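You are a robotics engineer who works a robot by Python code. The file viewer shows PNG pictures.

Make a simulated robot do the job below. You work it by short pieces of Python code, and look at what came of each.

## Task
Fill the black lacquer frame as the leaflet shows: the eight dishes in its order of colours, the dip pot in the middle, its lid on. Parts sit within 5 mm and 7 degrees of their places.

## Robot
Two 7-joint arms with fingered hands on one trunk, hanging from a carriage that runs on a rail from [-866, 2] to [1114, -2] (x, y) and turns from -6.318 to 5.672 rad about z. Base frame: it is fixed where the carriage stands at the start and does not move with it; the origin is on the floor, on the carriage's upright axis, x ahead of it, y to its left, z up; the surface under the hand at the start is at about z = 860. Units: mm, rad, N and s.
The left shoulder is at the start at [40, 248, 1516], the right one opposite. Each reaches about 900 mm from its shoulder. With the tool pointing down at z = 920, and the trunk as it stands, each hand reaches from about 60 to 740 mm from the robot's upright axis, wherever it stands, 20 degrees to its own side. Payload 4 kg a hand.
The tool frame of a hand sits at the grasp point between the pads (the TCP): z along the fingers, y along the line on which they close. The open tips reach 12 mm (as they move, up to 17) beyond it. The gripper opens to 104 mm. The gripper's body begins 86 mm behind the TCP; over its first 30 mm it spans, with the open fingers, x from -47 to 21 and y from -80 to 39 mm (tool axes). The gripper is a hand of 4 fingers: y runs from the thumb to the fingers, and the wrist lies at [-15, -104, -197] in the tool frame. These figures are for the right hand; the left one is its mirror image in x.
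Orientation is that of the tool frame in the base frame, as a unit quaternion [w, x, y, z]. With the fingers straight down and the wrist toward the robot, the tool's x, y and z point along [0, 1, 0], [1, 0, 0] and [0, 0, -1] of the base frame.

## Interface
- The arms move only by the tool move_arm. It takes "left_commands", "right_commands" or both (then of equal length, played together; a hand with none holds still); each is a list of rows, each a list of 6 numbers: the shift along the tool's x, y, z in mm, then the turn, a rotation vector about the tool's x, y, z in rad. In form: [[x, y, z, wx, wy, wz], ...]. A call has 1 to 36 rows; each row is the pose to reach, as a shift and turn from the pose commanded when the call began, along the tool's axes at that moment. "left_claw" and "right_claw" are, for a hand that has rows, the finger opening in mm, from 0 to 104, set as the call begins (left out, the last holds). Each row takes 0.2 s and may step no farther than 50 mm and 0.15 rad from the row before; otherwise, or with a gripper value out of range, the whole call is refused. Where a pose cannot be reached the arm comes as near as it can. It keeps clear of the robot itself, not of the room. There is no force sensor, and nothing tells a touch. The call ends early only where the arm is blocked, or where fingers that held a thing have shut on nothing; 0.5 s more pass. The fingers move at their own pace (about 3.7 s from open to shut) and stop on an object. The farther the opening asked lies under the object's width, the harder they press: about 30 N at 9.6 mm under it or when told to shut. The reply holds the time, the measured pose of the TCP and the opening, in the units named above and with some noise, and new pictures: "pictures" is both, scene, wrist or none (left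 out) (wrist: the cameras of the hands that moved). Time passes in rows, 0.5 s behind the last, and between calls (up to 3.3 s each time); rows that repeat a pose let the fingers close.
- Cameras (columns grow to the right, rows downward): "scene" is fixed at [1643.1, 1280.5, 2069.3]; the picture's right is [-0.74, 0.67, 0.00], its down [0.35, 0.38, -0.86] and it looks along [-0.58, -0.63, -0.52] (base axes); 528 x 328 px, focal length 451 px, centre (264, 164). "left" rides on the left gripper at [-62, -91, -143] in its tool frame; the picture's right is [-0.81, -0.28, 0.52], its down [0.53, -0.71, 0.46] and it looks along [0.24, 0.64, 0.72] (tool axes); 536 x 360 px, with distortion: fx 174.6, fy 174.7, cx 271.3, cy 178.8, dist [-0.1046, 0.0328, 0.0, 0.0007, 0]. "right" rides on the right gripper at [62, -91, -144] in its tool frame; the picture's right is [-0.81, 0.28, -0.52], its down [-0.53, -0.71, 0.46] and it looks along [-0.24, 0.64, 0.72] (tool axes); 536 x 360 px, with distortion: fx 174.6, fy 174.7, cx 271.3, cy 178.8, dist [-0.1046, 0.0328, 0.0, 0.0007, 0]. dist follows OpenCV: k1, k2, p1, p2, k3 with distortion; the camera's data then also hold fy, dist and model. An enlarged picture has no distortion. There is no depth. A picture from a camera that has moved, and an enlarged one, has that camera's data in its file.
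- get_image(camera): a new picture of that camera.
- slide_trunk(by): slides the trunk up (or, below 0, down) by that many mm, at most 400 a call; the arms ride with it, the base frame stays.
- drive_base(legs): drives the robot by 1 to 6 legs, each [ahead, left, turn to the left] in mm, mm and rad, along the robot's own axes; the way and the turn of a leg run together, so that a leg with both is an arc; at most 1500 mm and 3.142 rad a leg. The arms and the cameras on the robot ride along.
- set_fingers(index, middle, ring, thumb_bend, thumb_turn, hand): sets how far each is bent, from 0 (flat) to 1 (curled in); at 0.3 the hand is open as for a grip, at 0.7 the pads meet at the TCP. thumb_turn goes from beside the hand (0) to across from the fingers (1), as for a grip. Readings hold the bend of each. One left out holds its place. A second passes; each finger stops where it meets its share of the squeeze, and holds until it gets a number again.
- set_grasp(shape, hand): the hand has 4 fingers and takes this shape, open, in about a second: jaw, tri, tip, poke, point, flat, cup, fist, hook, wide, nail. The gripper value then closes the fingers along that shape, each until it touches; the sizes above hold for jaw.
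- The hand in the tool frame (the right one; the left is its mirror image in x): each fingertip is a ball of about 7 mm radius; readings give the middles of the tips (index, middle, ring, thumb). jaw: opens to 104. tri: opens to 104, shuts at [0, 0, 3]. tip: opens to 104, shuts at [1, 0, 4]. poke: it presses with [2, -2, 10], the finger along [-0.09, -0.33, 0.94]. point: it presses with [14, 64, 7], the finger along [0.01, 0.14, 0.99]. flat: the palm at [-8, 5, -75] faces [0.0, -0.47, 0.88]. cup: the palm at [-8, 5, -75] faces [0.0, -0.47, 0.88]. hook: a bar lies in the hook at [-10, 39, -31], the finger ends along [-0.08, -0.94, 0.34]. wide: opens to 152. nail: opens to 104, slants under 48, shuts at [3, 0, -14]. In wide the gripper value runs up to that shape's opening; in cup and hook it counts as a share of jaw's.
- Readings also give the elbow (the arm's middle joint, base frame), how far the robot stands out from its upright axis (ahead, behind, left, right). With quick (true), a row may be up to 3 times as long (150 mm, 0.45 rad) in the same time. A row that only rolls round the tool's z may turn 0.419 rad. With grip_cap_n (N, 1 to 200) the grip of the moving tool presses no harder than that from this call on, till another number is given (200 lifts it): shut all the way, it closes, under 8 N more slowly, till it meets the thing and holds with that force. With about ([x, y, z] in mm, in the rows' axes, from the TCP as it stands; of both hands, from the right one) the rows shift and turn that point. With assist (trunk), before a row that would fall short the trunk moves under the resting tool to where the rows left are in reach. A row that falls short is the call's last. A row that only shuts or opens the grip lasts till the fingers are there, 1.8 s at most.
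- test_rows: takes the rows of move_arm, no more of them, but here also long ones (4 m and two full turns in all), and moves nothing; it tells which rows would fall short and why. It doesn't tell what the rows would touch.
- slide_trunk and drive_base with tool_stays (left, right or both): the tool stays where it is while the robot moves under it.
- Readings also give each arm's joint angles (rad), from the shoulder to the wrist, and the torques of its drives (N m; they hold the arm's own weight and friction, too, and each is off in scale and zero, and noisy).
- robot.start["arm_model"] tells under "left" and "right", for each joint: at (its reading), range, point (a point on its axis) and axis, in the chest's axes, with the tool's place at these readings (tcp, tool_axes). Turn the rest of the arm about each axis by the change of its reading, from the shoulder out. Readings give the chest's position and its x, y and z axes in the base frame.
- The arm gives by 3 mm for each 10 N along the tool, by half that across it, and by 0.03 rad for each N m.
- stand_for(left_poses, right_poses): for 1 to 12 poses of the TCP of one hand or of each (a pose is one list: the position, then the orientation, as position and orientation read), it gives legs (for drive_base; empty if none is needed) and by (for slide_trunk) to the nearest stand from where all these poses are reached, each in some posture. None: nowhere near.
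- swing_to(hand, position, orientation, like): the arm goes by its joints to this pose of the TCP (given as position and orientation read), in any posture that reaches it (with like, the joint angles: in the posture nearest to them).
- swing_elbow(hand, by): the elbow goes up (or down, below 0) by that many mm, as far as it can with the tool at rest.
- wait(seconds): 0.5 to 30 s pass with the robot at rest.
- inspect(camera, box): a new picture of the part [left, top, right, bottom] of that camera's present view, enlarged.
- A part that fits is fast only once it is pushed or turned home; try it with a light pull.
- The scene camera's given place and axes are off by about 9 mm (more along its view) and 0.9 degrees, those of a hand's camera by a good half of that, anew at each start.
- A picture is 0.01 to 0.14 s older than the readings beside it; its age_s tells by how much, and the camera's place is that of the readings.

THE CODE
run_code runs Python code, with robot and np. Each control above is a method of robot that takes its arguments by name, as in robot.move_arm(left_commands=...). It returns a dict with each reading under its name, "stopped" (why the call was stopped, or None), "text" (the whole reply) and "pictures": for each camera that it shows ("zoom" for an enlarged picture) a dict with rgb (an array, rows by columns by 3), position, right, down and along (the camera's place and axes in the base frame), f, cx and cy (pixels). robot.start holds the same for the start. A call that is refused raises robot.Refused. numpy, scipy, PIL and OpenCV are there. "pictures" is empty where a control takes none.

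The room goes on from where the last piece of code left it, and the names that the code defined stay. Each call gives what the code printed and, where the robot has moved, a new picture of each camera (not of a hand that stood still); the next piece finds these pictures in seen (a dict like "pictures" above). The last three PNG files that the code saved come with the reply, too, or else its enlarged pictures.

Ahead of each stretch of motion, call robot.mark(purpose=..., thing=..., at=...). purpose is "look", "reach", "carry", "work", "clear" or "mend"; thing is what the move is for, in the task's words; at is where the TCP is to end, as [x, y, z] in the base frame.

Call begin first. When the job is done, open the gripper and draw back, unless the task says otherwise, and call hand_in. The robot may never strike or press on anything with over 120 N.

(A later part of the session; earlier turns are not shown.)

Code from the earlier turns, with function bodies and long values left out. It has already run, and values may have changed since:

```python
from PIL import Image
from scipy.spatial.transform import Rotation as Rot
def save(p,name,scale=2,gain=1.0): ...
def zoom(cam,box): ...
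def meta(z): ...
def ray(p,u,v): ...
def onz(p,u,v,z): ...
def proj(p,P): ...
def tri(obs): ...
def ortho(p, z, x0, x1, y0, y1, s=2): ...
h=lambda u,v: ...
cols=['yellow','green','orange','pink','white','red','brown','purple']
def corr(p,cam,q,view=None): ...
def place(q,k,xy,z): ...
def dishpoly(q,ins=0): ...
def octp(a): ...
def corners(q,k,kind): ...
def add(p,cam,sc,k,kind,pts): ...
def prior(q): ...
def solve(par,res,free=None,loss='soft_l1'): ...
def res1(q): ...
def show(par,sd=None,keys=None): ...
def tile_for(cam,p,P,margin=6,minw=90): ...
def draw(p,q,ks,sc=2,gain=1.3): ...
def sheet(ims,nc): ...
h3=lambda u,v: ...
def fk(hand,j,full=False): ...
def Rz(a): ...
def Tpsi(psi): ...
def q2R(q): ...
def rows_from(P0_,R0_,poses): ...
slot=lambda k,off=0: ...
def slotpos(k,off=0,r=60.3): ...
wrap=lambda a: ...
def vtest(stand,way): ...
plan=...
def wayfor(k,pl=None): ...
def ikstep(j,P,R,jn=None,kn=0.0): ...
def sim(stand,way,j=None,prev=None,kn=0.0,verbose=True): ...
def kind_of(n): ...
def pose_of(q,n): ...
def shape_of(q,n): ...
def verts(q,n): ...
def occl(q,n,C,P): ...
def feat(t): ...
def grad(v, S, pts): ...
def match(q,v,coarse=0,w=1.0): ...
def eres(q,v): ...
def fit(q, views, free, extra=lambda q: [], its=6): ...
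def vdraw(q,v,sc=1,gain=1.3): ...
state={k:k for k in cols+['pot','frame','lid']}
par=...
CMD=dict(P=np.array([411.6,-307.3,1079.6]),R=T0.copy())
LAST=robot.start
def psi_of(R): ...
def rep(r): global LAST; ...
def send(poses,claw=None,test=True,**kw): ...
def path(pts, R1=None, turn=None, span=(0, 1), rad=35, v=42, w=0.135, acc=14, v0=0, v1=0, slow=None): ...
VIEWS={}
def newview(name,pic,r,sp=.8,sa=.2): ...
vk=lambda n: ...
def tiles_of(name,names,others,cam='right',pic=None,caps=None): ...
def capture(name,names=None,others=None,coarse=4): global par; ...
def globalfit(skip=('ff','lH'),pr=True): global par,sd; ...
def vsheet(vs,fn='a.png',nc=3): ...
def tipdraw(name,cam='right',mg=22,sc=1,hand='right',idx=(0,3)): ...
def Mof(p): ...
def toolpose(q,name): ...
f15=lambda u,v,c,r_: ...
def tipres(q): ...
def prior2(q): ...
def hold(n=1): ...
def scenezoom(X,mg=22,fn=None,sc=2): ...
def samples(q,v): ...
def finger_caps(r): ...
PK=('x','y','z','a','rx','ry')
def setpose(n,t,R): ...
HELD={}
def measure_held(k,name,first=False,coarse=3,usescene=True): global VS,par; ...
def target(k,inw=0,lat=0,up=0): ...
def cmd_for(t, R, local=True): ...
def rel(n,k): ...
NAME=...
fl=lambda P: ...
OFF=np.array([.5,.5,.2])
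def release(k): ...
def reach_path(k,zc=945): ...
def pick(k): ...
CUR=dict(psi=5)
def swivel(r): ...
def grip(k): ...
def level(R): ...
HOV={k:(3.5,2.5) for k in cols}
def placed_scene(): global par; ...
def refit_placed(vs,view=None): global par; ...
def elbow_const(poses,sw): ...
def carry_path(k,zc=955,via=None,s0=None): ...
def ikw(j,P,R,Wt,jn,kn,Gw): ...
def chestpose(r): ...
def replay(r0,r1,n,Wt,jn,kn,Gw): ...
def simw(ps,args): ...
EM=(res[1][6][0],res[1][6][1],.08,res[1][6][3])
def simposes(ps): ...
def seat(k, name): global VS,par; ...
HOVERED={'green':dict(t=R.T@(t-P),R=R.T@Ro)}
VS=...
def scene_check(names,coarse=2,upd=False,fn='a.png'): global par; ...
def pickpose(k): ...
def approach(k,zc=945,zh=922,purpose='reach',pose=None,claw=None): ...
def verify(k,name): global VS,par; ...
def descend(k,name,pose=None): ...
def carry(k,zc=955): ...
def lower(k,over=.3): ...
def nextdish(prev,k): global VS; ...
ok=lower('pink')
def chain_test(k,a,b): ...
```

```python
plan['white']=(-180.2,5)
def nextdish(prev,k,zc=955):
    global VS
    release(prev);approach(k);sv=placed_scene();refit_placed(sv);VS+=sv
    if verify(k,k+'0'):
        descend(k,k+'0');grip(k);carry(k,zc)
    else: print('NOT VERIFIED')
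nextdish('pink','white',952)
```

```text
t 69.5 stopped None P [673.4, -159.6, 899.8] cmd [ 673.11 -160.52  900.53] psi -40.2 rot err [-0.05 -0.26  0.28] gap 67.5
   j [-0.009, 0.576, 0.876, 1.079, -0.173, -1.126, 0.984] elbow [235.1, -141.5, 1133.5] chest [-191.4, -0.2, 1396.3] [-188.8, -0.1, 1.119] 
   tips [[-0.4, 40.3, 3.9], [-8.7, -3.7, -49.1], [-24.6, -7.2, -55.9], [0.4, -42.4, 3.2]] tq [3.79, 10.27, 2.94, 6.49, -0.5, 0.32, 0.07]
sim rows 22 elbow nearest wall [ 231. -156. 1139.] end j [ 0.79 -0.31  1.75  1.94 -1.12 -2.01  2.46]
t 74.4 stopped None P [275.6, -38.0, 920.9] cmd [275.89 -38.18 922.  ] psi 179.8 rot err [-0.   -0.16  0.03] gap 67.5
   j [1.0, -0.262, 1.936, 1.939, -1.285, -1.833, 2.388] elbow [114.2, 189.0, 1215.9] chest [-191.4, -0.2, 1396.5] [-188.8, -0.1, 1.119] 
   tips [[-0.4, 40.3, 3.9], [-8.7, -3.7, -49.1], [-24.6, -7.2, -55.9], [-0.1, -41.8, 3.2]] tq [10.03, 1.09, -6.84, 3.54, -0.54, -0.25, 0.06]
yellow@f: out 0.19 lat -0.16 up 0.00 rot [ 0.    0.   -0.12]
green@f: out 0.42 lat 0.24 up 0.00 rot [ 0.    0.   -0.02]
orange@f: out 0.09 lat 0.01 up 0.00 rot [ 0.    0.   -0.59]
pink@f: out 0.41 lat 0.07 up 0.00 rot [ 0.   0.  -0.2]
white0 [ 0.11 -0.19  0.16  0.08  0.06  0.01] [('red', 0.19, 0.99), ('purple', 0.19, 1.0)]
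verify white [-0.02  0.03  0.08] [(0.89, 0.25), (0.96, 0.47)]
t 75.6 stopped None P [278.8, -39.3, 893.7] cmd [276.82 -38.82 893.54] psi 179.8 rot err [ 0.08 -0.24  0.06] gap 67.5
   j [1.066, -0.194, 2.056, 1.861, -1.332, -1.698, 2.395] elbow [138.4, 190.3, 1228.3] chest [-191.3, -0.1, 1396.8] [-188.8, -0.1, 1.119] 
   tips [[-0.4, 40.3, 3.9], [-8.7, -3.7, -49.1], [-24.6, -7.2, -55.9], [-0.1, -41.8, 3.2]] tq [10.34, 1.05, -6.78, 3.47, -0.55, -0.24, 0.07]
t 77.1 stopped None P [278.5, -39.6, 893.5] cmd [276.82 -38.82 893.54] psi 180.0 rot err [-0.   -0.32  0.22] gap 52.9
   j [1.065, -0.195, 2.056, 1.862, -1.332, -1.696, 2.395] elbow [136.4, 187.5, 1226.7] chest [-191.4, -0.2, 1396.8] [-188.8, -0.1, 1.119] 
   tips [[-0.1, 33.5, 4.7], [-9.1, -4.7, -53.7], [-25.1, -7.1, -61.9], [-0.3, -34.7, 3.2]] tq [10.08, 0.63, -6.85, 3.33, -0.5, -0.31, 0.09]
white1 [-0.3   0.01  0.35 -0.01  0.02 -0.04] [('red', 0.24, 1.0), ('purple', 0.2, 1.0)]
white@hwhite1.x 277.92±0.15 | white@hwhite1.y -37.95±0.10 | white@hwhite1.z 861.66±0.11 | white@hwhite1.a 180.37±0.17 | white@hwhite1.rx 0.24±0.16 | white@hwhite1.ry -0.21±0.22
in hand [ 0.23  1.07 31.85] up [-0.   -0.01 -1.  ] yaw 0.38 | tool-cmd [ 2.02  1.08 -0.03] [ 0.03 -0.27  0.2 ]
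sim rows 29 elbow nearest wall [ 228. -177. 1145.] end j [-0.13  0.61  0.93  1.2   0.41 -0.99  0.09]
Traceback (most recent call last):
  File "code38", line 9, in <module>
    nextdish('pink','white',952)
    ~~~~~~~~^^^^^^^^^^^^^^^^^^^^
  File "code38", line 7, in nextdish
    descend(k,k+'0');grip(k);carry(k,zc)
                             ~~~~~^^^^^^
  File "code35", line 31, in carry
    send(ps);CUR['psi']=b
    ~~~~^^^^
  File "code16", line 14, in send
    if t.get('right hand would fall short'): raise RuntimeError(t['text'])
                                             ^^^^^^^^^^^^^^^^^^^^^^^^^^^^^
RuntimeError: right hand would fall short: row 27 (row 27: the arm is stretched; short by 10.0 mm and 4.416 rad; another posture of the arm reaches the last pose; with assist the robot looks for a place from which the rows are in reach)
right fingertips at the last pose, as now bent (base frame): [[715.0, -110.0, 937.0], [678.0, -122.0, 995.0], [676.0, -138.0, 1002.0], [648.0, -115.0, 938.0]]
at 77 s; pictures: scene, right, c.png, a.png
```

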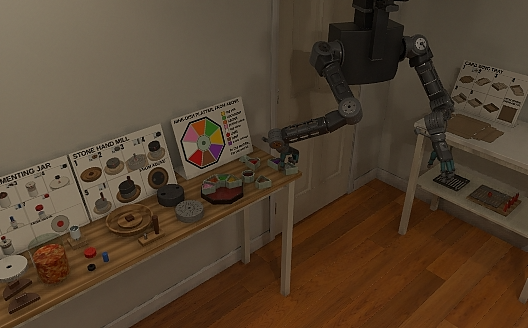

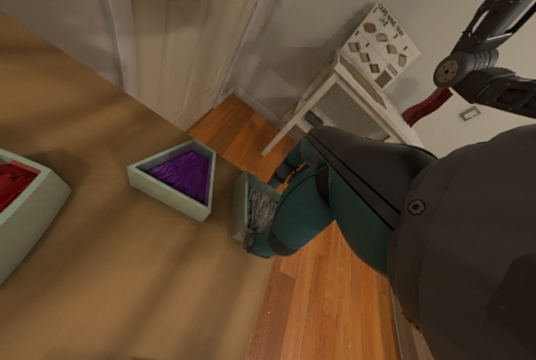

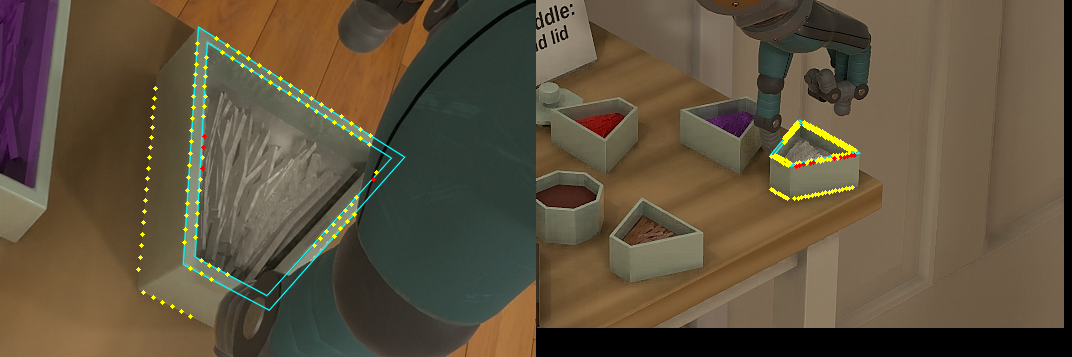

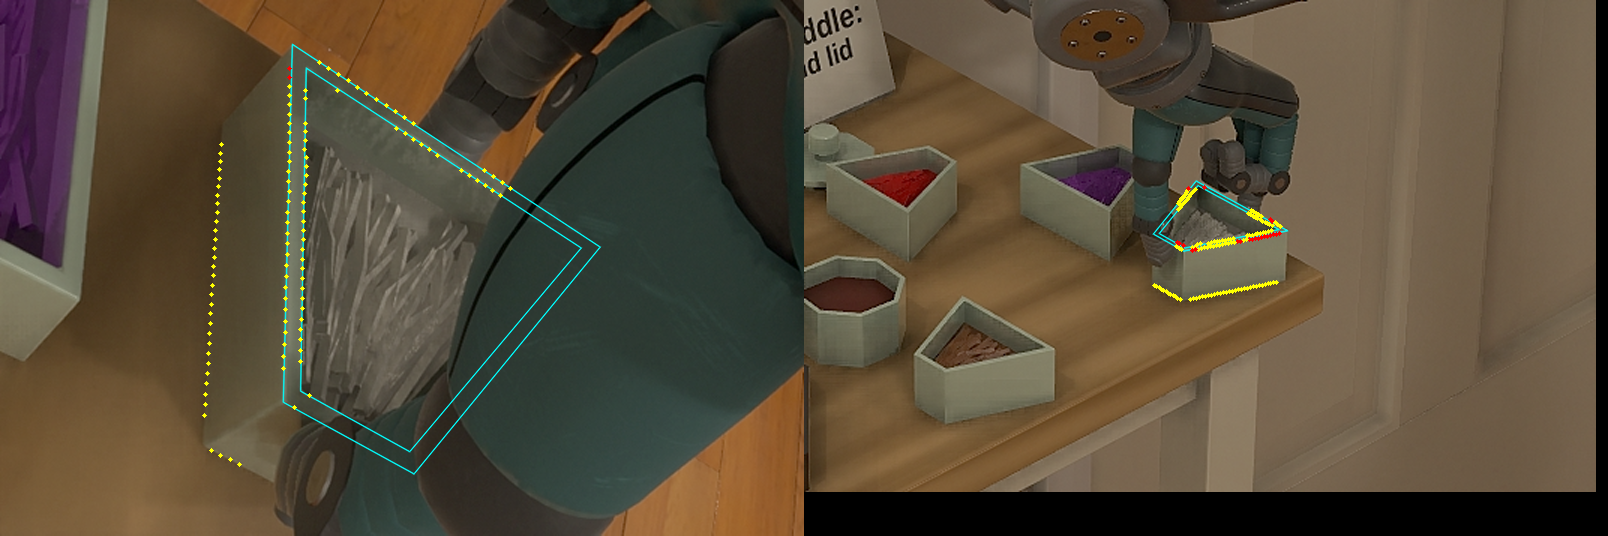

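```python
def rows_from(P0_,R0_,poses):
    out=[];prev=np.zeros(3)
    for P,R in poses:
        r=Rot.from_matrix(R0_.T@R).as_rotvec();n=np.linalg.norm(r)
        if n>1:
            r2=r-2*np.pi*r/n
            if np.linalg.norm(r2-prev)<np.linalg.norm(r-prev): r=r2
        prev=r;out.append([*map(float,R0_.T@(np.array(P)-P0_)),*map(float,r)])
    return out
carry('white',953)
```

```text
sim rows 29 elbow nearest wall [ 228. -177. 1145.] end j [-0.13  0.61  0.93  1.2   0.41 -0.99  0.09]
t 83.3 stopped None P [681.1, -111.5, 941.5] cmd [ 681.56 -113.29  940.81] psi 4.3 rot err [-0.08 -0.08 -0.08] gap 52.6
   j [1.101, 0.49, 2.012, 1.21, -0.635, -0.864, -1.115] elbow [314.3, 65.7, 1261.5] chest [-191.6, -0.2, 1395.8] [-188.8, -0.1, 1.119] 
   tips [[-0.1, 33.5, 4.7], [-8.9, -2.6, -59.5], [-25.7, -3.4, -65.8], [-0.3, -34.7, 3.2]] tq [9.7, 4.78, -8.92, 2.18, 0.37, 0.22, 0.05]
white2 [-0.07 -0.52 -0.67 -0.09  0.02  0.06] [('frame', 0.28, 0.74), ('yellow@f', 0.32, 1.0), ('green@f', 0.14, 1.0), ('orange@f', 0.17, 1.0)]
white@hwhite2.x 682.98±0.10 | white@hwhite2.y -111.17±0.09 | white@hwhite2.z 911.12±0.08 | white@hwhite2.a 4.16±0.15 | white@hwhite2.rx -0.03±0.14 | white@hwhite2.ry -0.56±0.18
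in hand [ 0.35  1.35 31.86] up [-0.   -0.01 -1.  ] yaw -0.04 | tool-cmd [0.06 1.7  2.16] [-0.06 -0.08 -0.18]
yellow@f: out 0.46 lat -0.12 up 0.00 rot [ 0.    0.   -0.08]
green@f: out 0.49 lat 0.13 up 0.00 rot [0.   0.   0.15]
orange@f: out -0.05 lat -0.13 up 0.00 rot [ 0.    0.   -0.49]
pink@f: out 0.41 lat 0.07 up 0.00 rot [ 0.   0.  -0.2]
white@hwhite2: out -3.52 lat 3.81 up 41.28 rot [-0.04 -0.56 -0.59]
at 83 s; pictures: scene, right, a.png, b.png
```

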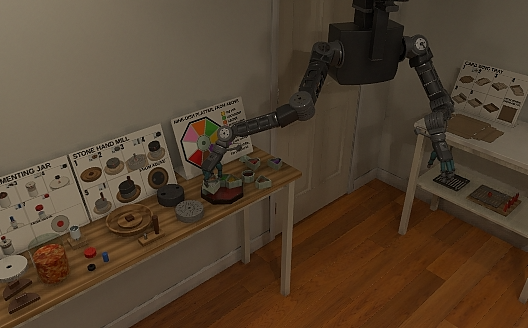

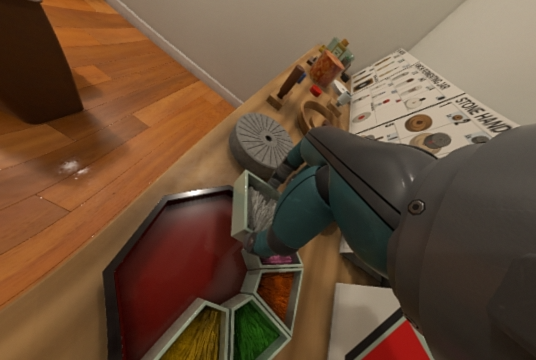

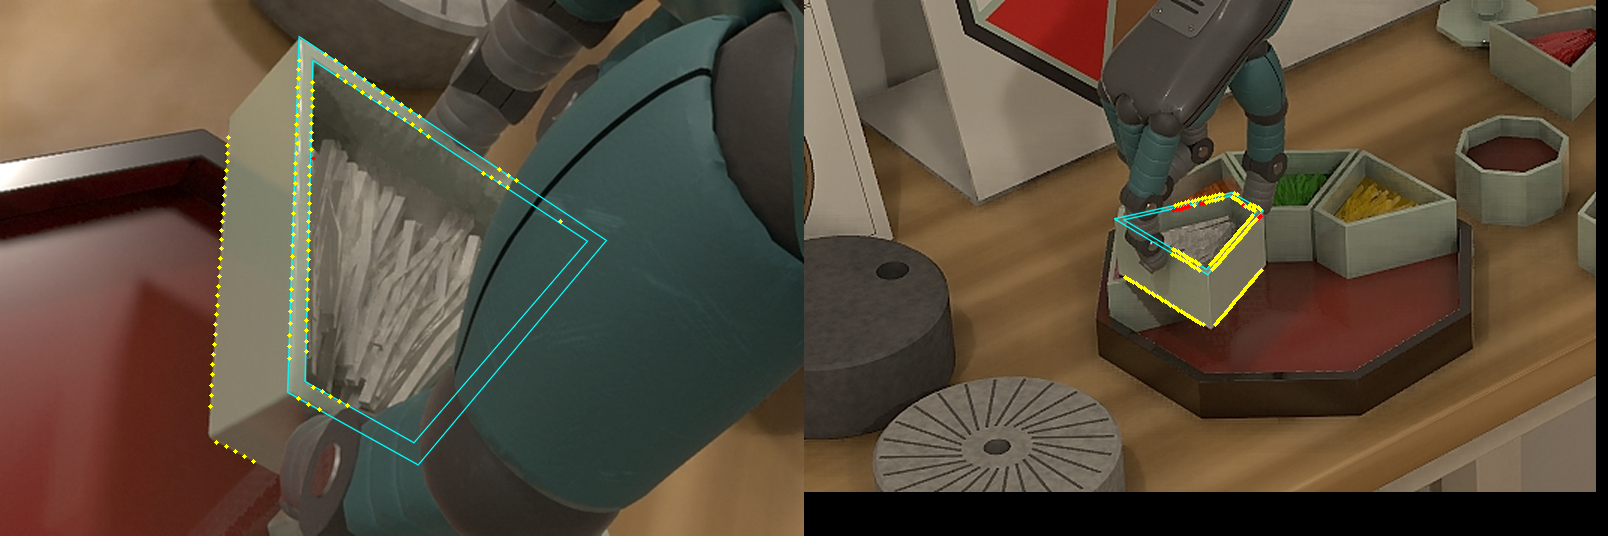

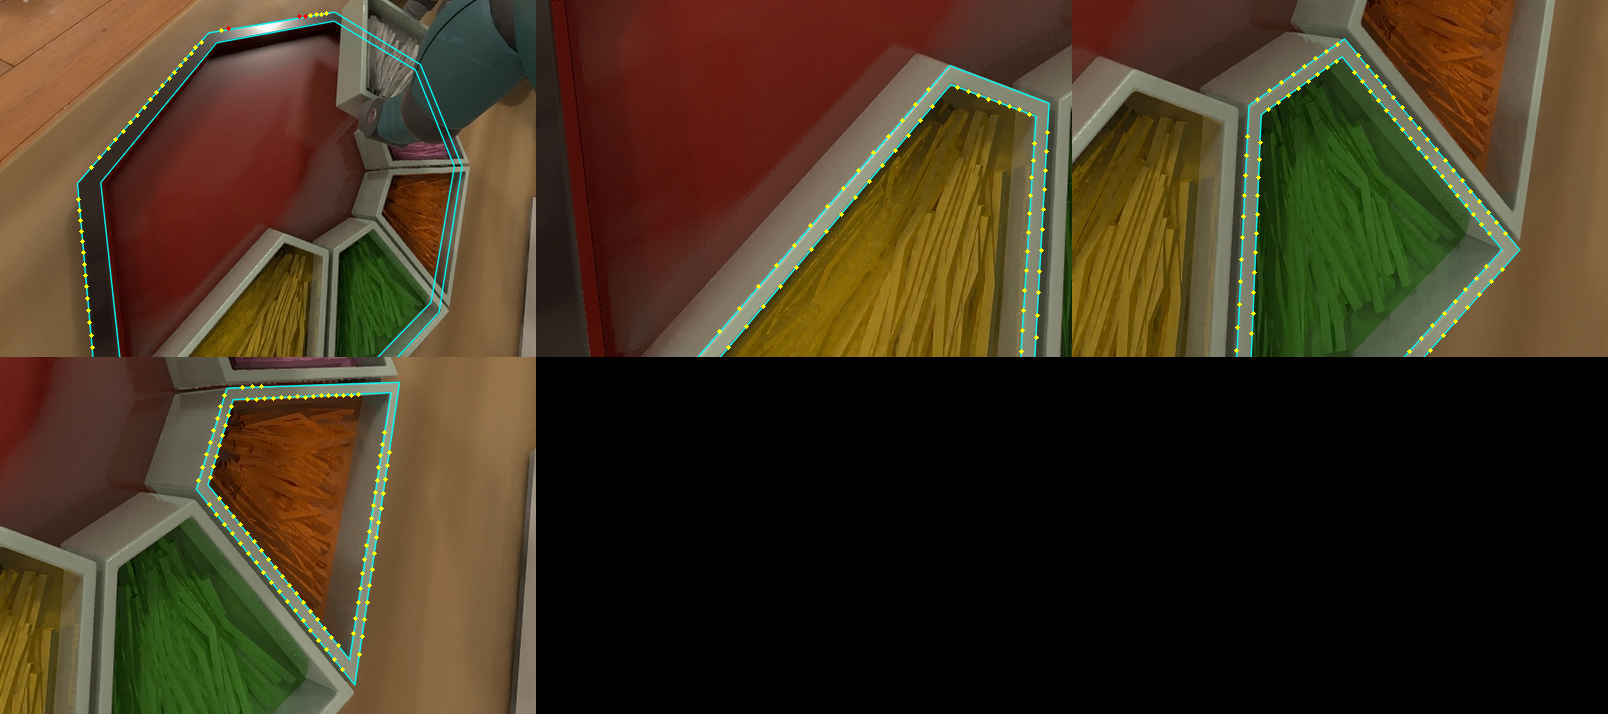

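```python
ok=lower('white',over=.1);print(ok)
chain_test('red',-.2,49.8);chain_test('red',-180.2,-130.2)
```

```text
t 85.1 stopped None P [686.6, -115.8, 901.0] cmd [ 685.8  -116.8   899.14] psi 4.8 rot err [ 0.16 -0.23 -0.19] gap 52.3
   j [1.005, 0.546, 2.089, 1.049, -0.614, -0.785, -1.11] elbow [316.9, 38.6, 1240.8] chest [-191.3, -0.2, 1396.4] [-188.8, -0.1, 1.119] 
   tips [[0.5, 32.9, 3.8], [-8.9, -2.6, -59.5], [-25.7, -3.4, -65.8], [-0.3, -34.7, 3.2]] tq [8.72, 5.38, -7.08, 1.27, 0.05, 0.18, 0.11]
white3 [ 0.58  0.79 -0.42 -0.11 -0.03 -0.1 ] [('frame', 0.43, 0.89), ('yellow@f', 0.19, 1.0), ('green@f', 0.16, 1.0), ('orange@f', 0.21, 1.0)]
yellow@f: out 0.37 lat -0.46 up 0.00 rot [ 0.    0.   -0.05]
green@f: out 0.27 lat -0.03 up 0.00 rot [0.   0.   0.18]
orange@f: out -0.38 lat -0.10 up 0.00 rot [ 0.    0.   -0.45]
pink@f: out 0.41 lat 0.07 up 0.00 rot [ 0.   0.  -0.2]
rigid white@hwhite3: out 0.26 lat -1.42 up -0.99 rot [ 0.05  0.   -0.04]
fit   white@hwhite3: out -0.48 lat -1.35 up -0.55 rot [0.06 0.01 0.02] | tool-cmd [0.16 0.34 1.31]
False
   [ 686. -117.  945.] 4.371484607839818 [ 308.56   41.87 1235.45] [ 0.89  0.44  1.83  1.19 -0.47 -0.96 -0.91]
   [ 365. -194.  945.] -0.2 [ 308.56   41.87 1235.45] [ 0.57 -0.23  2.08  2.22  0.17 -1.4  -1.06]
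   [ 365. -194.  892.] -0.2 [ 308.56   41.87 1235.45] [ 0.34 -0.34  1.95  2.08  0.3  -1.21 -0.9 ]
   [ 365. -194.  955.] -0.2 [ -17.7    -2.58 1085.38] [ 0.13 -0.38  1.76  2.24  0.32 -1.32 -0.63]
   [666. -74. 955.] 49.8 [ 221.47 -140.97 1128.15] [ 0.07  0.65  1.09  1.04  0.75 -1.26 -0.98]
   [666. -74. 900.] 49.8 [ 263.55 -148.77 1162.74] [ 0.03  0.69  0.97  0.85  0.89 -1.09 -1.05]
red -0.2 49.8 every row is in reach
   [ 686. -117.  945.] 4.371484607839818 [ 308.56   41.87 1235.45] [ 0.89  0.44  1.83  1.19 -0.47 -0.96 -0.91]
   [ 365. -194.  945.] -180.2 [ 163.16  -22.22 1095.25] [ 0.71  0.19  1.83  1.66 -1.25 -2.01  2.19]
   [ 365. -194.  892.] -180.2 [ 163.16  -22.22 1095.25] [ 0.57  0.16  1.82  1.53 -1.05 -2.01  2.33]
   [ 365. -194.  955.] -180.2 [ 163.16  -22.22 1095.25] [ 0.74  0.19  1.83  1.68 -1.28 -2.01  2.16]
   [666. -74. 955.] -130.2 [-178.61 -251.22 1246.84] [ 0.89 -0.02  2.23  2.51  1.42 -2.01  1.58]
   [666. -74. 900.] -130.2 [-199.72 -260.05 1301.17] [-1.15 -0.4  -2.57  0.03 -2.86 -2.01  3.  ]
red -180.2 -130.2 right hand would fall short: row 19, 20 (row 19: the arm is stretched; short by 54.0 mm and 0.14 rad; the last pose is in reach with the trunk moved by -250.0 mm; with assist the robot looks for a place from which the rows are in reach)
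at 85 s; pictures: scene, right, a.png
```

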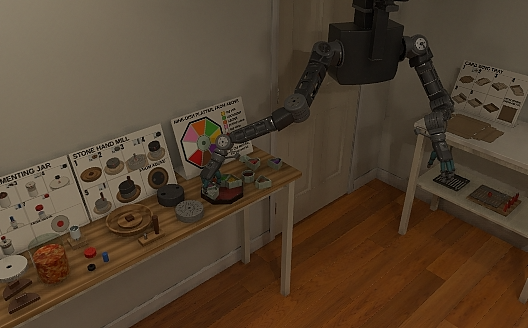

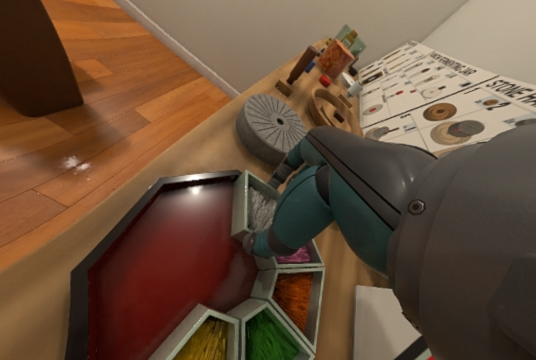

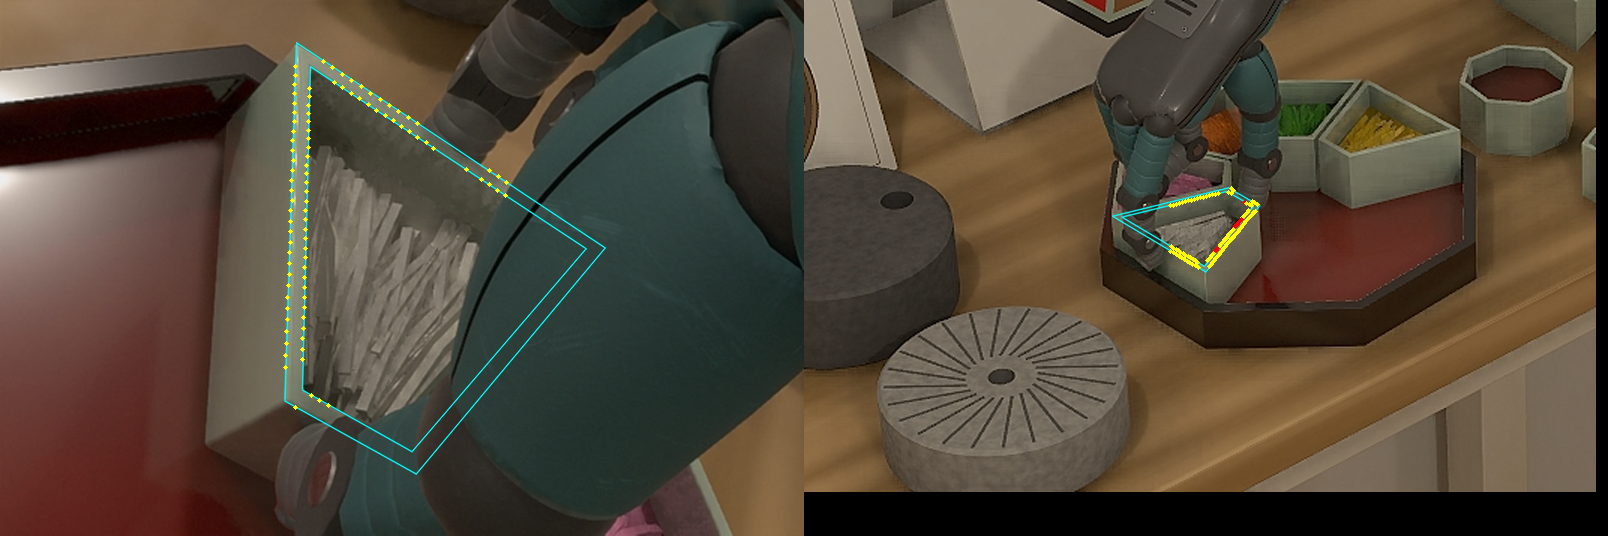

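```python
nextdish('white','red')
```

```text
t 86.4 stopped None P [685.7, -116.7, 900.9] cmd [ 685.8  -116.8   899.14] psi 4.8 rot err [ 0.16 -0.23 -0.19] gap 66.6
   j [1.004, 0.546, 2.089, 1.047, -0.613, -0.785, -1.112] elbow [316.7, 34.5, 1243.1] chest [-191.4, -0.2, 1396.3] [-188.8, -0.1, 1.119] 
   tips [[-0.2, 39.9, 4.3], [-9.6, -4.4, -48.4], [-25.1, -6.8, -56.1], [0.0, -42.3, 2.9]] tq [9.33, 5.33, -7.87, 2.05, 0.24, 0.24, 0.08]
sim rows 13 elbow nearest wall [   8.   35. 1092.] end j [ 0.28 -0.35  1.89  2.16  0.29 -1.28 -0.81]
t 89.5 stopped None P [363.2, -194.0, 922.6] cmd [ 364.76 -194.48  922.  ] psi -0.0 rot err [ 0.24 -0.08  0.17] gap 66.6
   j [1.03, 0.164, 2.416, 2.161, -0.04, -1.393, -1.672] elbow [227.9, 126.2, 1213.8] chest [-191.4, -0.2, 1396.5] [-188.8, -0.1, 1.119] 
   tips [[-0.2, 39.9, 4.3], [-9.3, -3.1, -46.8], [-25.3, -6.9, -54.7], [0.0, -42.3, 2.9]] tq [5.94, 2.09, -6.67, 4.68, 0.3, 0.02, 0.12]
yellow@f: out -0.27 lat -0.10 up 0.00 rot [ 0.    0.   -0.13]
green@f: out 0.15 lat 0.56 up 0.00 rot [0.   0.   0.05]
orange@f: out 0.13 lat 0.41 up 0.00 rot [ 0.    0.   -0.61]
pink@f: out 0.83 lat 0.18 up 0.00 rot [ 0.    0.   -0.14]
white@f: out 0.02 lat -1.60 up 0.00 rot [0.   0.   0.01]
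red0 [-0.47 -1.33 -0.69 -0.05  0.   -0.1 ] [('brown', 0.25, 1.0), ('purple', 0.26, 1.0), ('pot', 0.34, 0.99), ('frame', 1.11, 0.9), ('yellow@f', 0.26, 1.0), ('green@f', 0.37, 1.0), ('orange@f', 0.33, 1.0), ('pink@f', 0.62, 1.0), ('white@f', 0.49, 0.99)]
verify red [ 0.01 -0.07 -0.01] [(0.9, 0.14), (0.99, 0.65)]
t 90.7 stopped None P [367.7, -195.4, 892.5] cmd [ 367.1  -195.37  892.38] psi -0.4 rot err [ 0.16 -0.16  0.04] gap 66.6
   j [0.986, 0.168, 2.452, 2.07, -0.002, -1.333, -1.677] elbow [223.7, 122.9, 1203.2] chest [-191.4, -0.2, 1396.5] [-188.8, -0.1, 1.119] 
   tips [[-0.2, 39.9, 4.3], [-9.3, -3.1, -46.8], [-25.3, -6.9, -54.7], [0.0, -42.3, 2.9]] tq [5.66, 2.76, -6.16, 4.35, 0.44, 0.0, 0.07]
t 92.0 stopped None P [367.7, -195.5, 892.7] cmd [ 367.1  -195.37  892.38] psi -0.4 rot err [ 0.16 -0.16  0.04] gap 52.2
   j [0.986, 0.168, 2.452, 2.072, 0.0, -1.333, -1.677] elbow [223.7, 122.9, 1203.2] chest [-191.4, -0.2, 1396.5] [-188.8, -0.1, 1.119] 
   tips [[-0.5, 32.0, 4.0], [-8.5, -3.3, -52.7], [-25.2, -6.6, -59.9], [0.5, -36.1, 3.1]] tq [6.08, 2.36, -6.33, 4.71, 0.29, -0.07, 0.1]
red1 [ 0.2  -0.41  0.48  0.01 -0.04 -0.01] [('brown', 0.31, 1.0), ('purple', 0.27, 1.0), ('pot', 0.35, 0.99), ('frame', 1.09, 0.86), ('yellow@f', 0.49, 1.0), ('green@f', 0.35, 1.0), ('orange@f', 0.35, 1.0), ('pink@f', 0.64, 1.0), ('white@f', 0.58, 0.98)]
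red@hred1.x 366.27±0.11 | red@hred1.y -193.96±0.09 | red@hred1.z 861.88±0.08 | red@hred1.a -0.36±0.16 | red@hred1.rx -0.04±0.14 | red@hred1.ry -0.01±0.20
in hand [ 1.34 -1.25 30.38] up [ 0.  0. -1.] yaw 0.02 | tool-cmd [ 0.29 -0.05 -0.12] [ 0.22 -0.22  0.07]
sim rows 13 elbow nearest wall [ 273.  -53. 1160.] end j [ 0.44  0.54  1.46  1.01  0.23 -1.37 -1.28]
t 95.2 stopped None P [661.8, -72.6, 937.9] cmd [663.04 -75.04 939.35] psi 49.6 rot err [ 0.28 -0.23 -0.13] gap 51.7
   j [0.881, 0.571, 1.894, 1.014, -0.37, -1.349, -1.637] elbow [312.5, 11.8, 1224.9] chest [-190.8, 0.9, 1396.3] [-188.8, -0.1, 1.119] 
   tips [[-0.5, 32.0, 4.0], [-9.0, -1.9, -59.4], [-25.8, -5.0, -64.7], [0.5, -36.1, 3.1]] tq [8.43, 7.22, -6.9, 3.09, 0.49, -0.1, 0.09]
red2 [ 0.94 -0.29 -1.32 -0.18 -0.01 -0.05] [('brown', 0.22, 1.0), ('frame', 1.5, 0.94), ('yellow@f', 0.35, 1.0), ('green@f', 0.15, 1.0), ('orange@f', 0.37, 1.0), ('pink@f', 0.32, 1.0)]
red@hred2.x 660.42±0.11 | red@hred2.y -73.36±0.13 | red@hred2.z 908.23±0.10 | red@hred2.a 49.84±0.15 | red@hred2.rx -0.46±0.17 | red@hred2.ry 0.55±0.25
in hand [ 1.5  -0.83 30.83] up [ 0.01  0.01 -1.  ] yaw 0.23 | tool-cmd [-1.07  1.27 -0.27] [ 0.12 -0.24 -0.13]
yellow@f: out 0.22 lat -0.37 up 0.00 rot [ 0.    0.   -0.08]
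green@f: out 0.30 lat 0.01 up 0.00 rot [0. 0. 0.]
orange@f: out -0.22 lat -0.09 up 0.00 rot [ 0.   0.  -0.5]
pink@f: out 0.28 lat -0.14 up 0.00 rot [ 0.    0.   -0.07]
white@f: out 0.02 lat -1.60 up 0.00 rot [0.   0.   0.01]
red@hred2: out -3.37 lat 4.30 up 38.40 rot [-0.46  0.55  0.08]
at 95 s; pictures: scene, right, c.png, a.png, b.png
```

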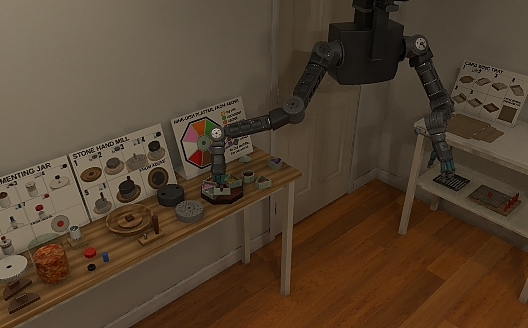

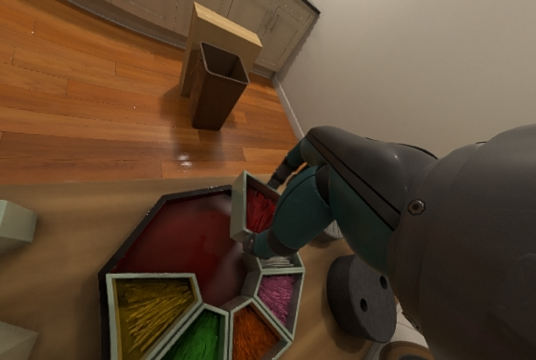

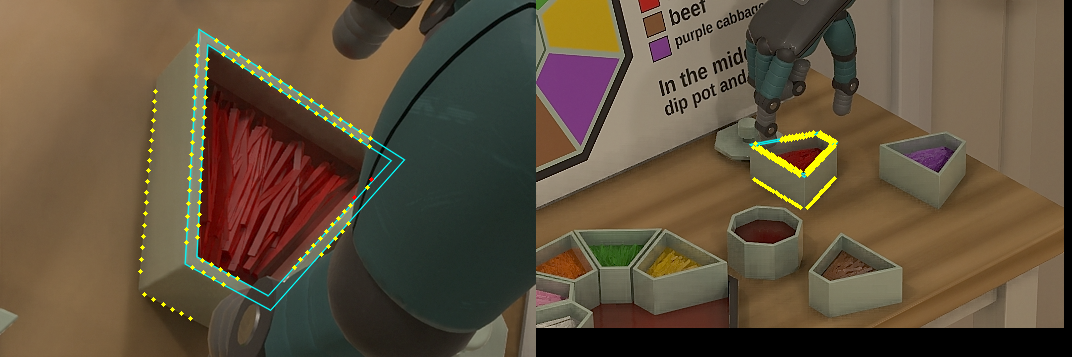

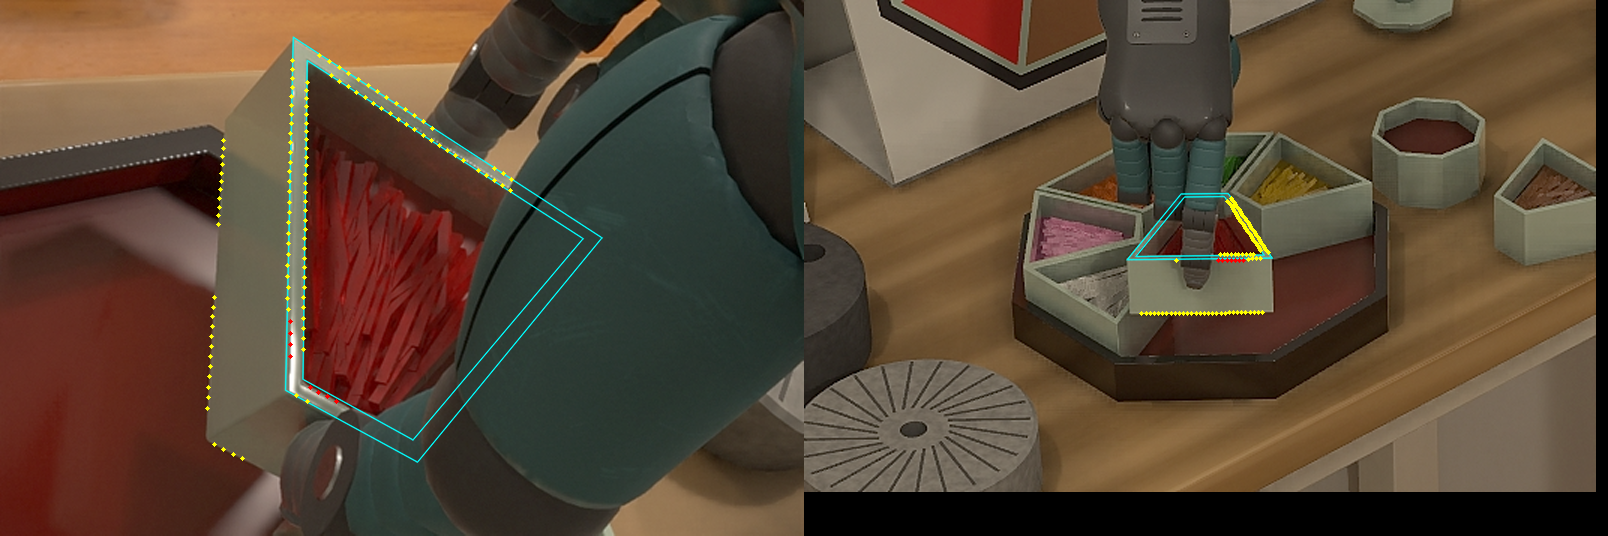

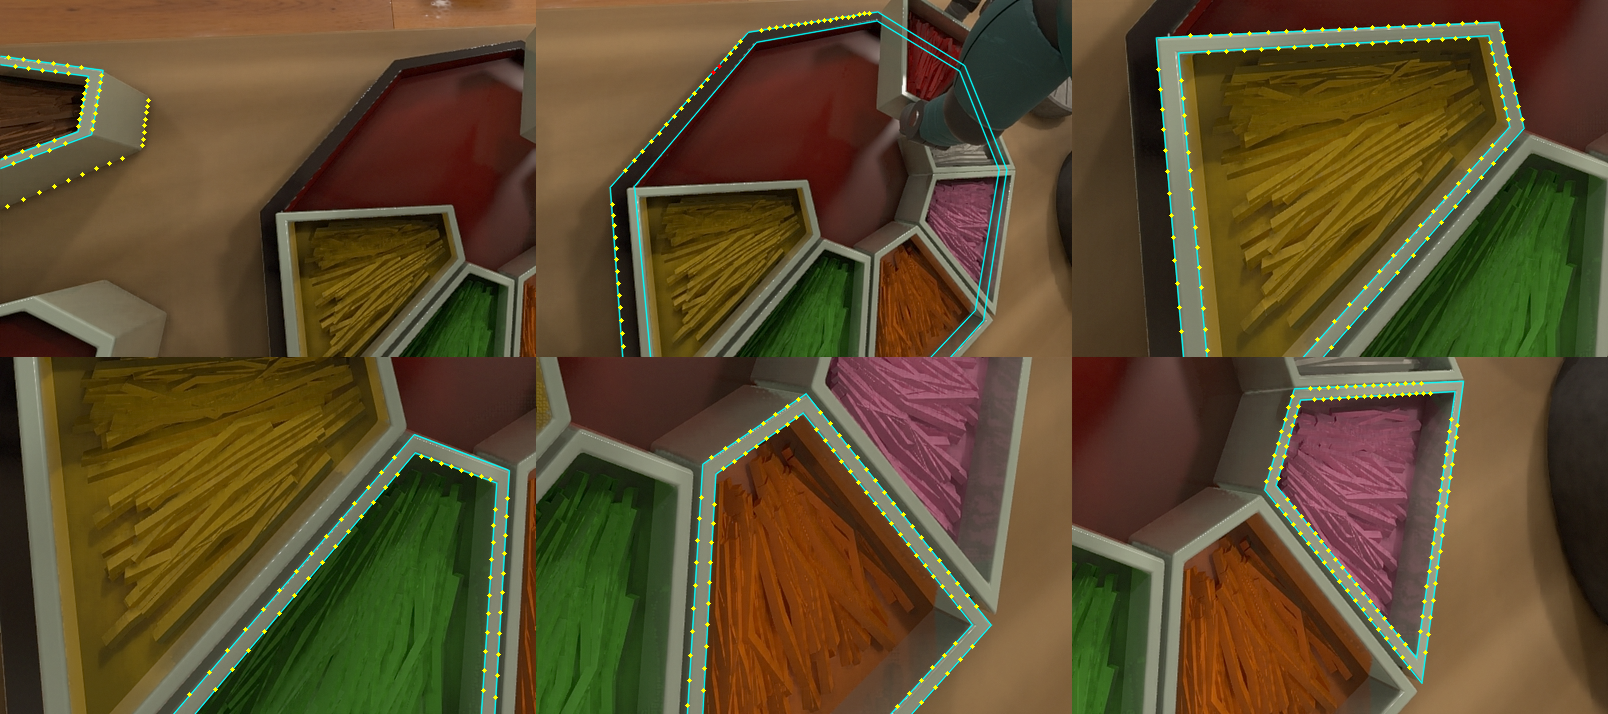

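```python
F0=np.array([par['frame.x'],par['frame.y'],par['frame.a']])
def refit_placed(vs,view=None,quiet=False):
    global par
    if view: vs=vs+placed_scene()
    ks=sorted({f"{v['n']}.{x}" for v in vs if '@f' in v['n'] or v['n']=='frame' for x in 'xya'});q0={x:par[x] for x in ks}
    for w in(1.3,1.0,.8):
        for v in vs: match(par,v,0,w)
        par,_=fit(par,vs,ks+(vk(view) if view else []),lambda q:prior2(q)+[(q[x]-q0[x])/.6 for x in ks])
    print('frame shift',np.array([par['frame.x'],par['frame.y'],par['frame.a']])-F0,[round(float(np.median(np.abs(eres(par,v)))),2) for v in vs if v['m'] and v['n']=='frame'])
    for k,n in state.items():
        if '@f' in n and k in cols: print('  ',rel(n,k))
def remeasure(k):
    # held thing once more, after the camera pose is refined
    global par
    name=HELD['view'];n=HELD['n'];hv=HELD['hv'];ks=[f'{n}.{x}' for x in PK];q0={x:par[x] for x in ks}
    for w in(1.0,.8):
        for v in hv: match(par,v,0,w)
        par,_=fit(par,hv,ks,lambda q:[(q[x]-q0[x])/3 for x in ks])
    P,R=toolpose(par,name);t,Ro=pose_of(par,n);HELD.update(t=R.T@(t-P),R=R.T@Ro);HOVERED[k]=dict(HELD)
    if k in cols: print(rel(n,k))
    print('in hand',HELD['t'],'tool-cmd',P-CMD['P'])
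def hover_measure(k,name):
    new,hv=measure_held(k,name);HELD['hv']=hv;refit_placed(new,name);remeasure(k);vsheet(new[:9],'b.png')
def carry(k,zc=955):
    ps,b,Rh=carry_path(k,zc)
    assert simposes(ps)>-355
    robot.mark(purpose='carry',thing=NAME[k],at=fl(target(k)[0]-Rh@HELD['t']))
    send(ps);CUR['psi']=b;hover_measure(k,k+'2')
hover_measure('red','red2b')
```

```text
red2b [-0.01 -0.45 -1.26 -0.24  0.1  -0.11] [('brown', 0.31, 1.0), ('frame', 0.68, 1.0), ('yellow@f', 0.35, 1.0), ('green@f', 0.13, 1.0), ('orange@f', 0.1, 1.0), ('pink@f', 0.28, 1.0)]
red@hred2b.x 660.16±0.11 | red@hred2b.y -73.21±0.13 | red@hred2b.z 907.80±0.10 | red@hred2b.a 49.84±0.16 | red@hred2b.rx -0.55±0.18 | red@hred2b.ry 0.15±0.26
in hand [ 1.4  -0.72 30.93] up [ 0.01  0.01 -1.  ] yaw 0.27 | tool-cmd [-1.52  1.45 -0.6 ] [ 0.03 -0.33 -0.17]
frame shift [ 0.48 -0.04 -0.03] [0.34, 0.18]
   yellow@f: out 0.36 lat -0.12 up 0.00 rot [ 0.    0.   -0.04]
   green@f: out 0.54 lat 0.18 up 0.00 rot [0.   0.   0.04]
   orange@f: out 0.00 lat -0.10 up 0.00 rot [ 0.    0.   -0.52]
   pink@f: out 0.39 lat -0.26 up 0.00 rot [ 0.    0.   -0.03]
   white@f: out -0.39 lat -1.60 up 0.00 rot [0.   0.   0.01]
red@hred2b: out -3.70 lat 4.74 up 38.32 rot [-0.45  0.48  0.09]
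in hand [ 1.51 -0.79 30.88] tool-cmd [-1.14  1.21 -0.31]
at 95 s; pictures: a.png, b.png
```

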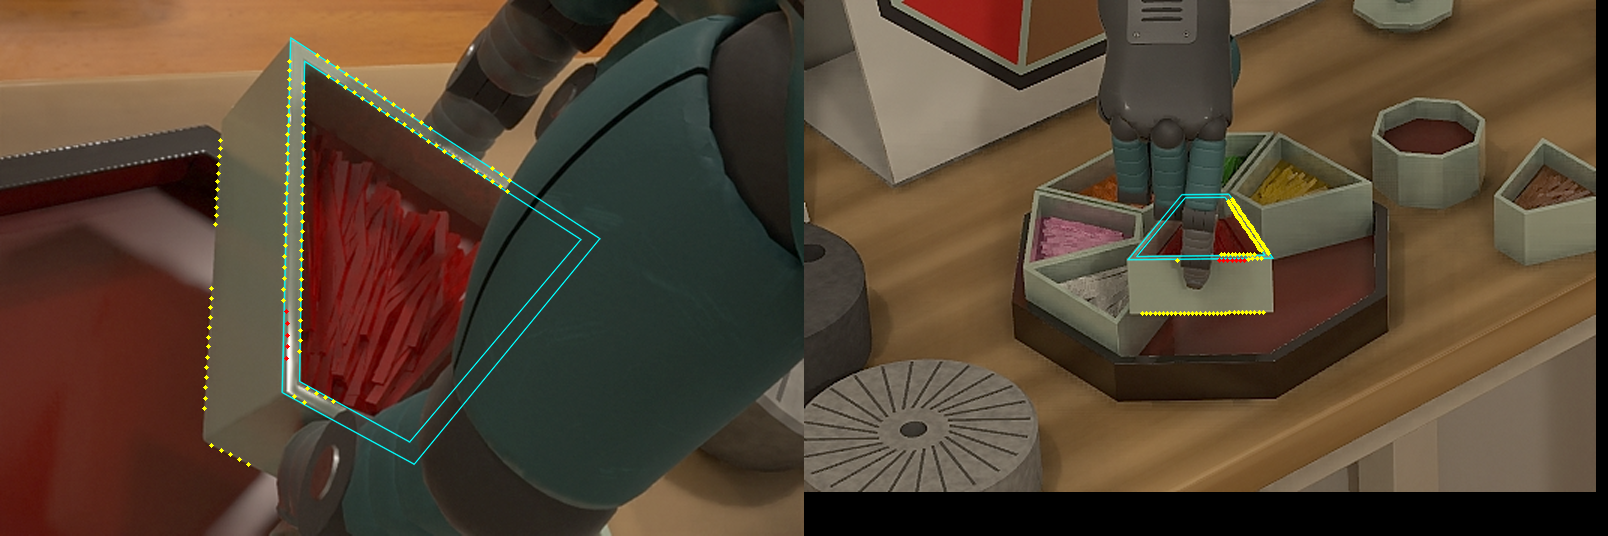

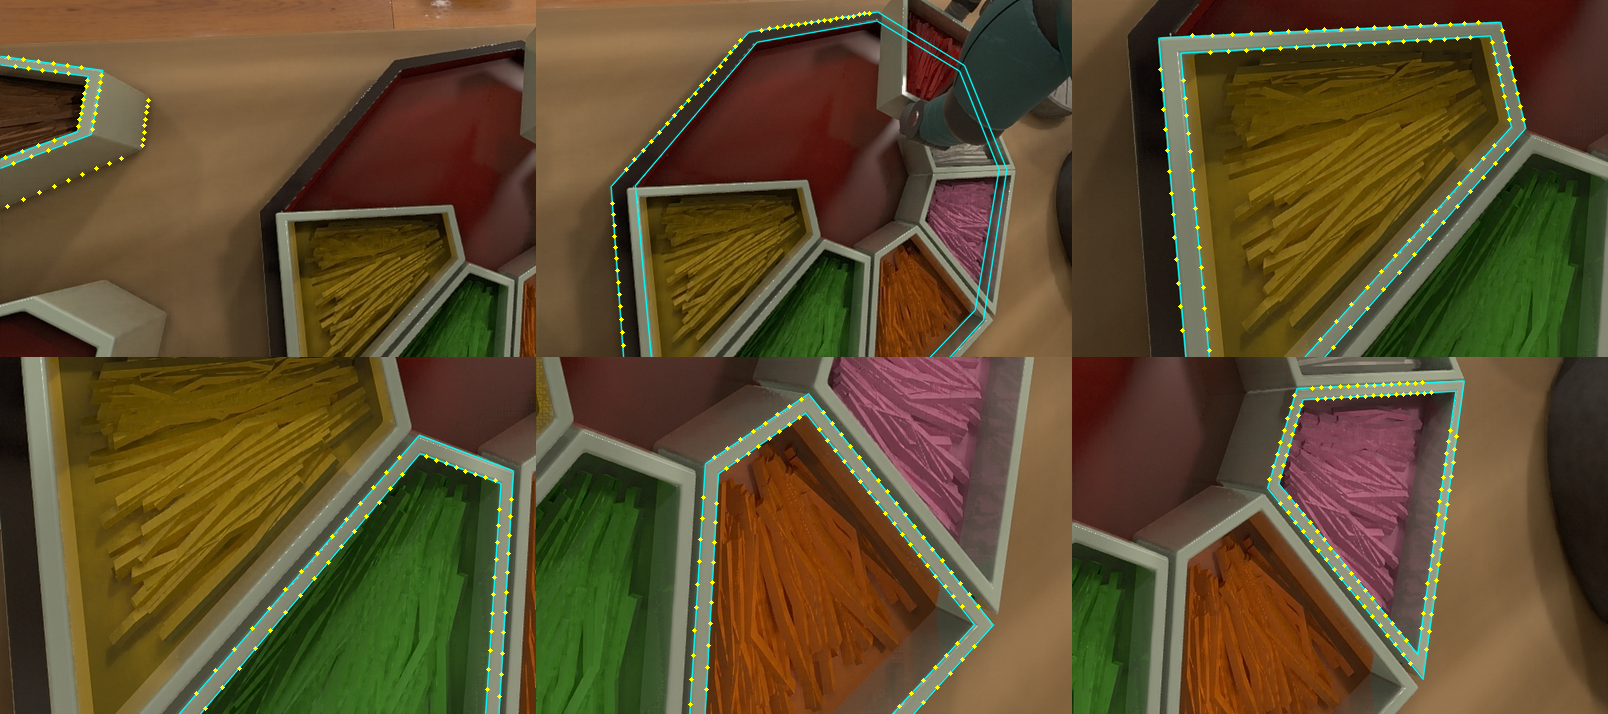

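```python
SET=np.array([.3,.5,.3])
def cmd_for(t,R,bl=.5):
    Rt=R@HELD['R'].T;Pt=t-Rt@HELD['t']
    P,Rm=toolpose(par,HELD['view']);Pc,Rc=VIEWS[HELD['view']]['cmd']
    return Pt-(bl*(P-Pc)+(1-bl)*SET),(Rm@Rc.T).T@Rt
ok=lower('red',over=.1);print(ok)
chain_test('brown',1.3,-85.2);chain_test('brown',181.3,94.8)
```

```text
t 97.0 stopped None P [667.8, -74.3, 900.3] cmd [668.42 -75.2  900.32] psi 49.7 rot err [-0.01 -0.27  0.  ] gap 51.7
   j [0.792, 0.63, 1.951, 0.831, -0.332, -1.246, -1.632] elbow [316.3, -16.9, 1213.8] chest [-190.8, 0.9, 1396.3] [-188.8, -0.1, 1.119] 
   tips [[-0.5, 32.0, 4.0], [-9.0, -1.9, -59.4], [-25.8, -5.0, -64.7], [0.5, -36.1, 3.1]] tq [8.05, 7.69, -5.77, 3.33, 0.48, -0.04, 0.05]
red3 [ 0.72 -0.07 -0.27  0.05  0.21  0.03] [('frame', 0.3, 1.0), ('yellow@f', 0.29, 1.0), ('green@f', 0.21, 1.0), ('orange@f', 0.08, 1.0), ('pink@f', 0.33, 1.0)]
frame shift [ 0.43 -0.04 -0.03] [0.24, 0.14]
   yellow@f: out 0.25 lat -0.13 up 0.00 rot [ 0.    0.   -0.05]
   green@f: out 0.48 lat 0.24 up 0.00 rot [0.   0.   0.07]
   orange@f: out 0.10 lat -0.02 up 0.00 rot [ 0.   0.  -0.5]
   pink@f: out 0.46 lat -0.23 up 0.00 rot [ 0.  0. -0.]
   white@f: out -0.31 lat -1.47 up 0.00 rot [ 0.    0.   -0.03]
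rigid red@hred3: out -0.43 lat -0.72 up 0.81 rot [0.01 0.03 0.08]
fit   red@hred3: out -0.55 lat -0.69 up 1.06 rot [ 0.   -0.02  0.15] | tool-cmd [-0.25 -0.    1.21]
True
   [668. -75. 945.] 49.73969917956089 [ 298.72  -11.74 1194.45] [ 0.69  0.56  1.69  0.99 -0.11 -1.39 -1.47]
   [458. -36. 945.] 1.3 [ 298.72  -11.74 1194.45] [ 0.23 -0.33  1.32  2.08 -0.12 -1.19 -0.32]
   [458. -36. 892.] 1.3 [   1.52  -26.72 1077.15] [ 0.02 -0.28  1.18  1.95 -0.05 -1.05 -0.13]
   [458. -36. 955.] 1.3 [  10.44  -74.44 1072.78] [-0.11 -0.19  1.05  2.1  -0.02 -1.24  0.04]
   [623. -59. 955.] -85.2 [  65.61  -78.79 1070.82] [ 0.34  0.51  0.73  1.08 -0.52 -1.77  1.66]
   [623. -59. 900.] -85.2 [  65.61  -78.79 1070.82] [ 0.33  0.55  0.64  0.9  -0.42 -1.65  1.79]
brown 1.3 -85.2 every row is in reach
   [668. -75. 945.] 49.73969917956089 [ 298.72  -11.74 1194.45] [ 0.69  0.56  1.69  0.99 -0.11 -1.39 -1.47]
   [458. -36. 945.] 181.3 [ 265.37 -204.28 1190.7 ] [-0.26  0.85  0.45  1.31  1.26 -2.01 -2.46]
   [458. -36. 892.] 181.3 [ 265.37 -204.28 1190.7 ] [-0.18  0.81  0.35  1.16  1.19 -1.92 -2.56]
   [458. -36. 955.] 181.3 [ 268.47 -209.87 1197.78] [-0.28  0.87  0.45  1.33  1.3  -2.01 -2.44]
   [623. -59. 955.] 94.8 [ 268.47 -209.87 1197.78] [-0.12  0.97  0.6   0.76  1.51 -1.41 -1.62]
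   [623. -59. 900.] 94.8 [ 268.47 -209.87 1197.78] [ 0.13  0.97  0.42  0.44  1.48 -1.35 -1.82]
brown 181.3 94.8 every row is in reach
at 97 s; pictures: scene, right, a.png
```

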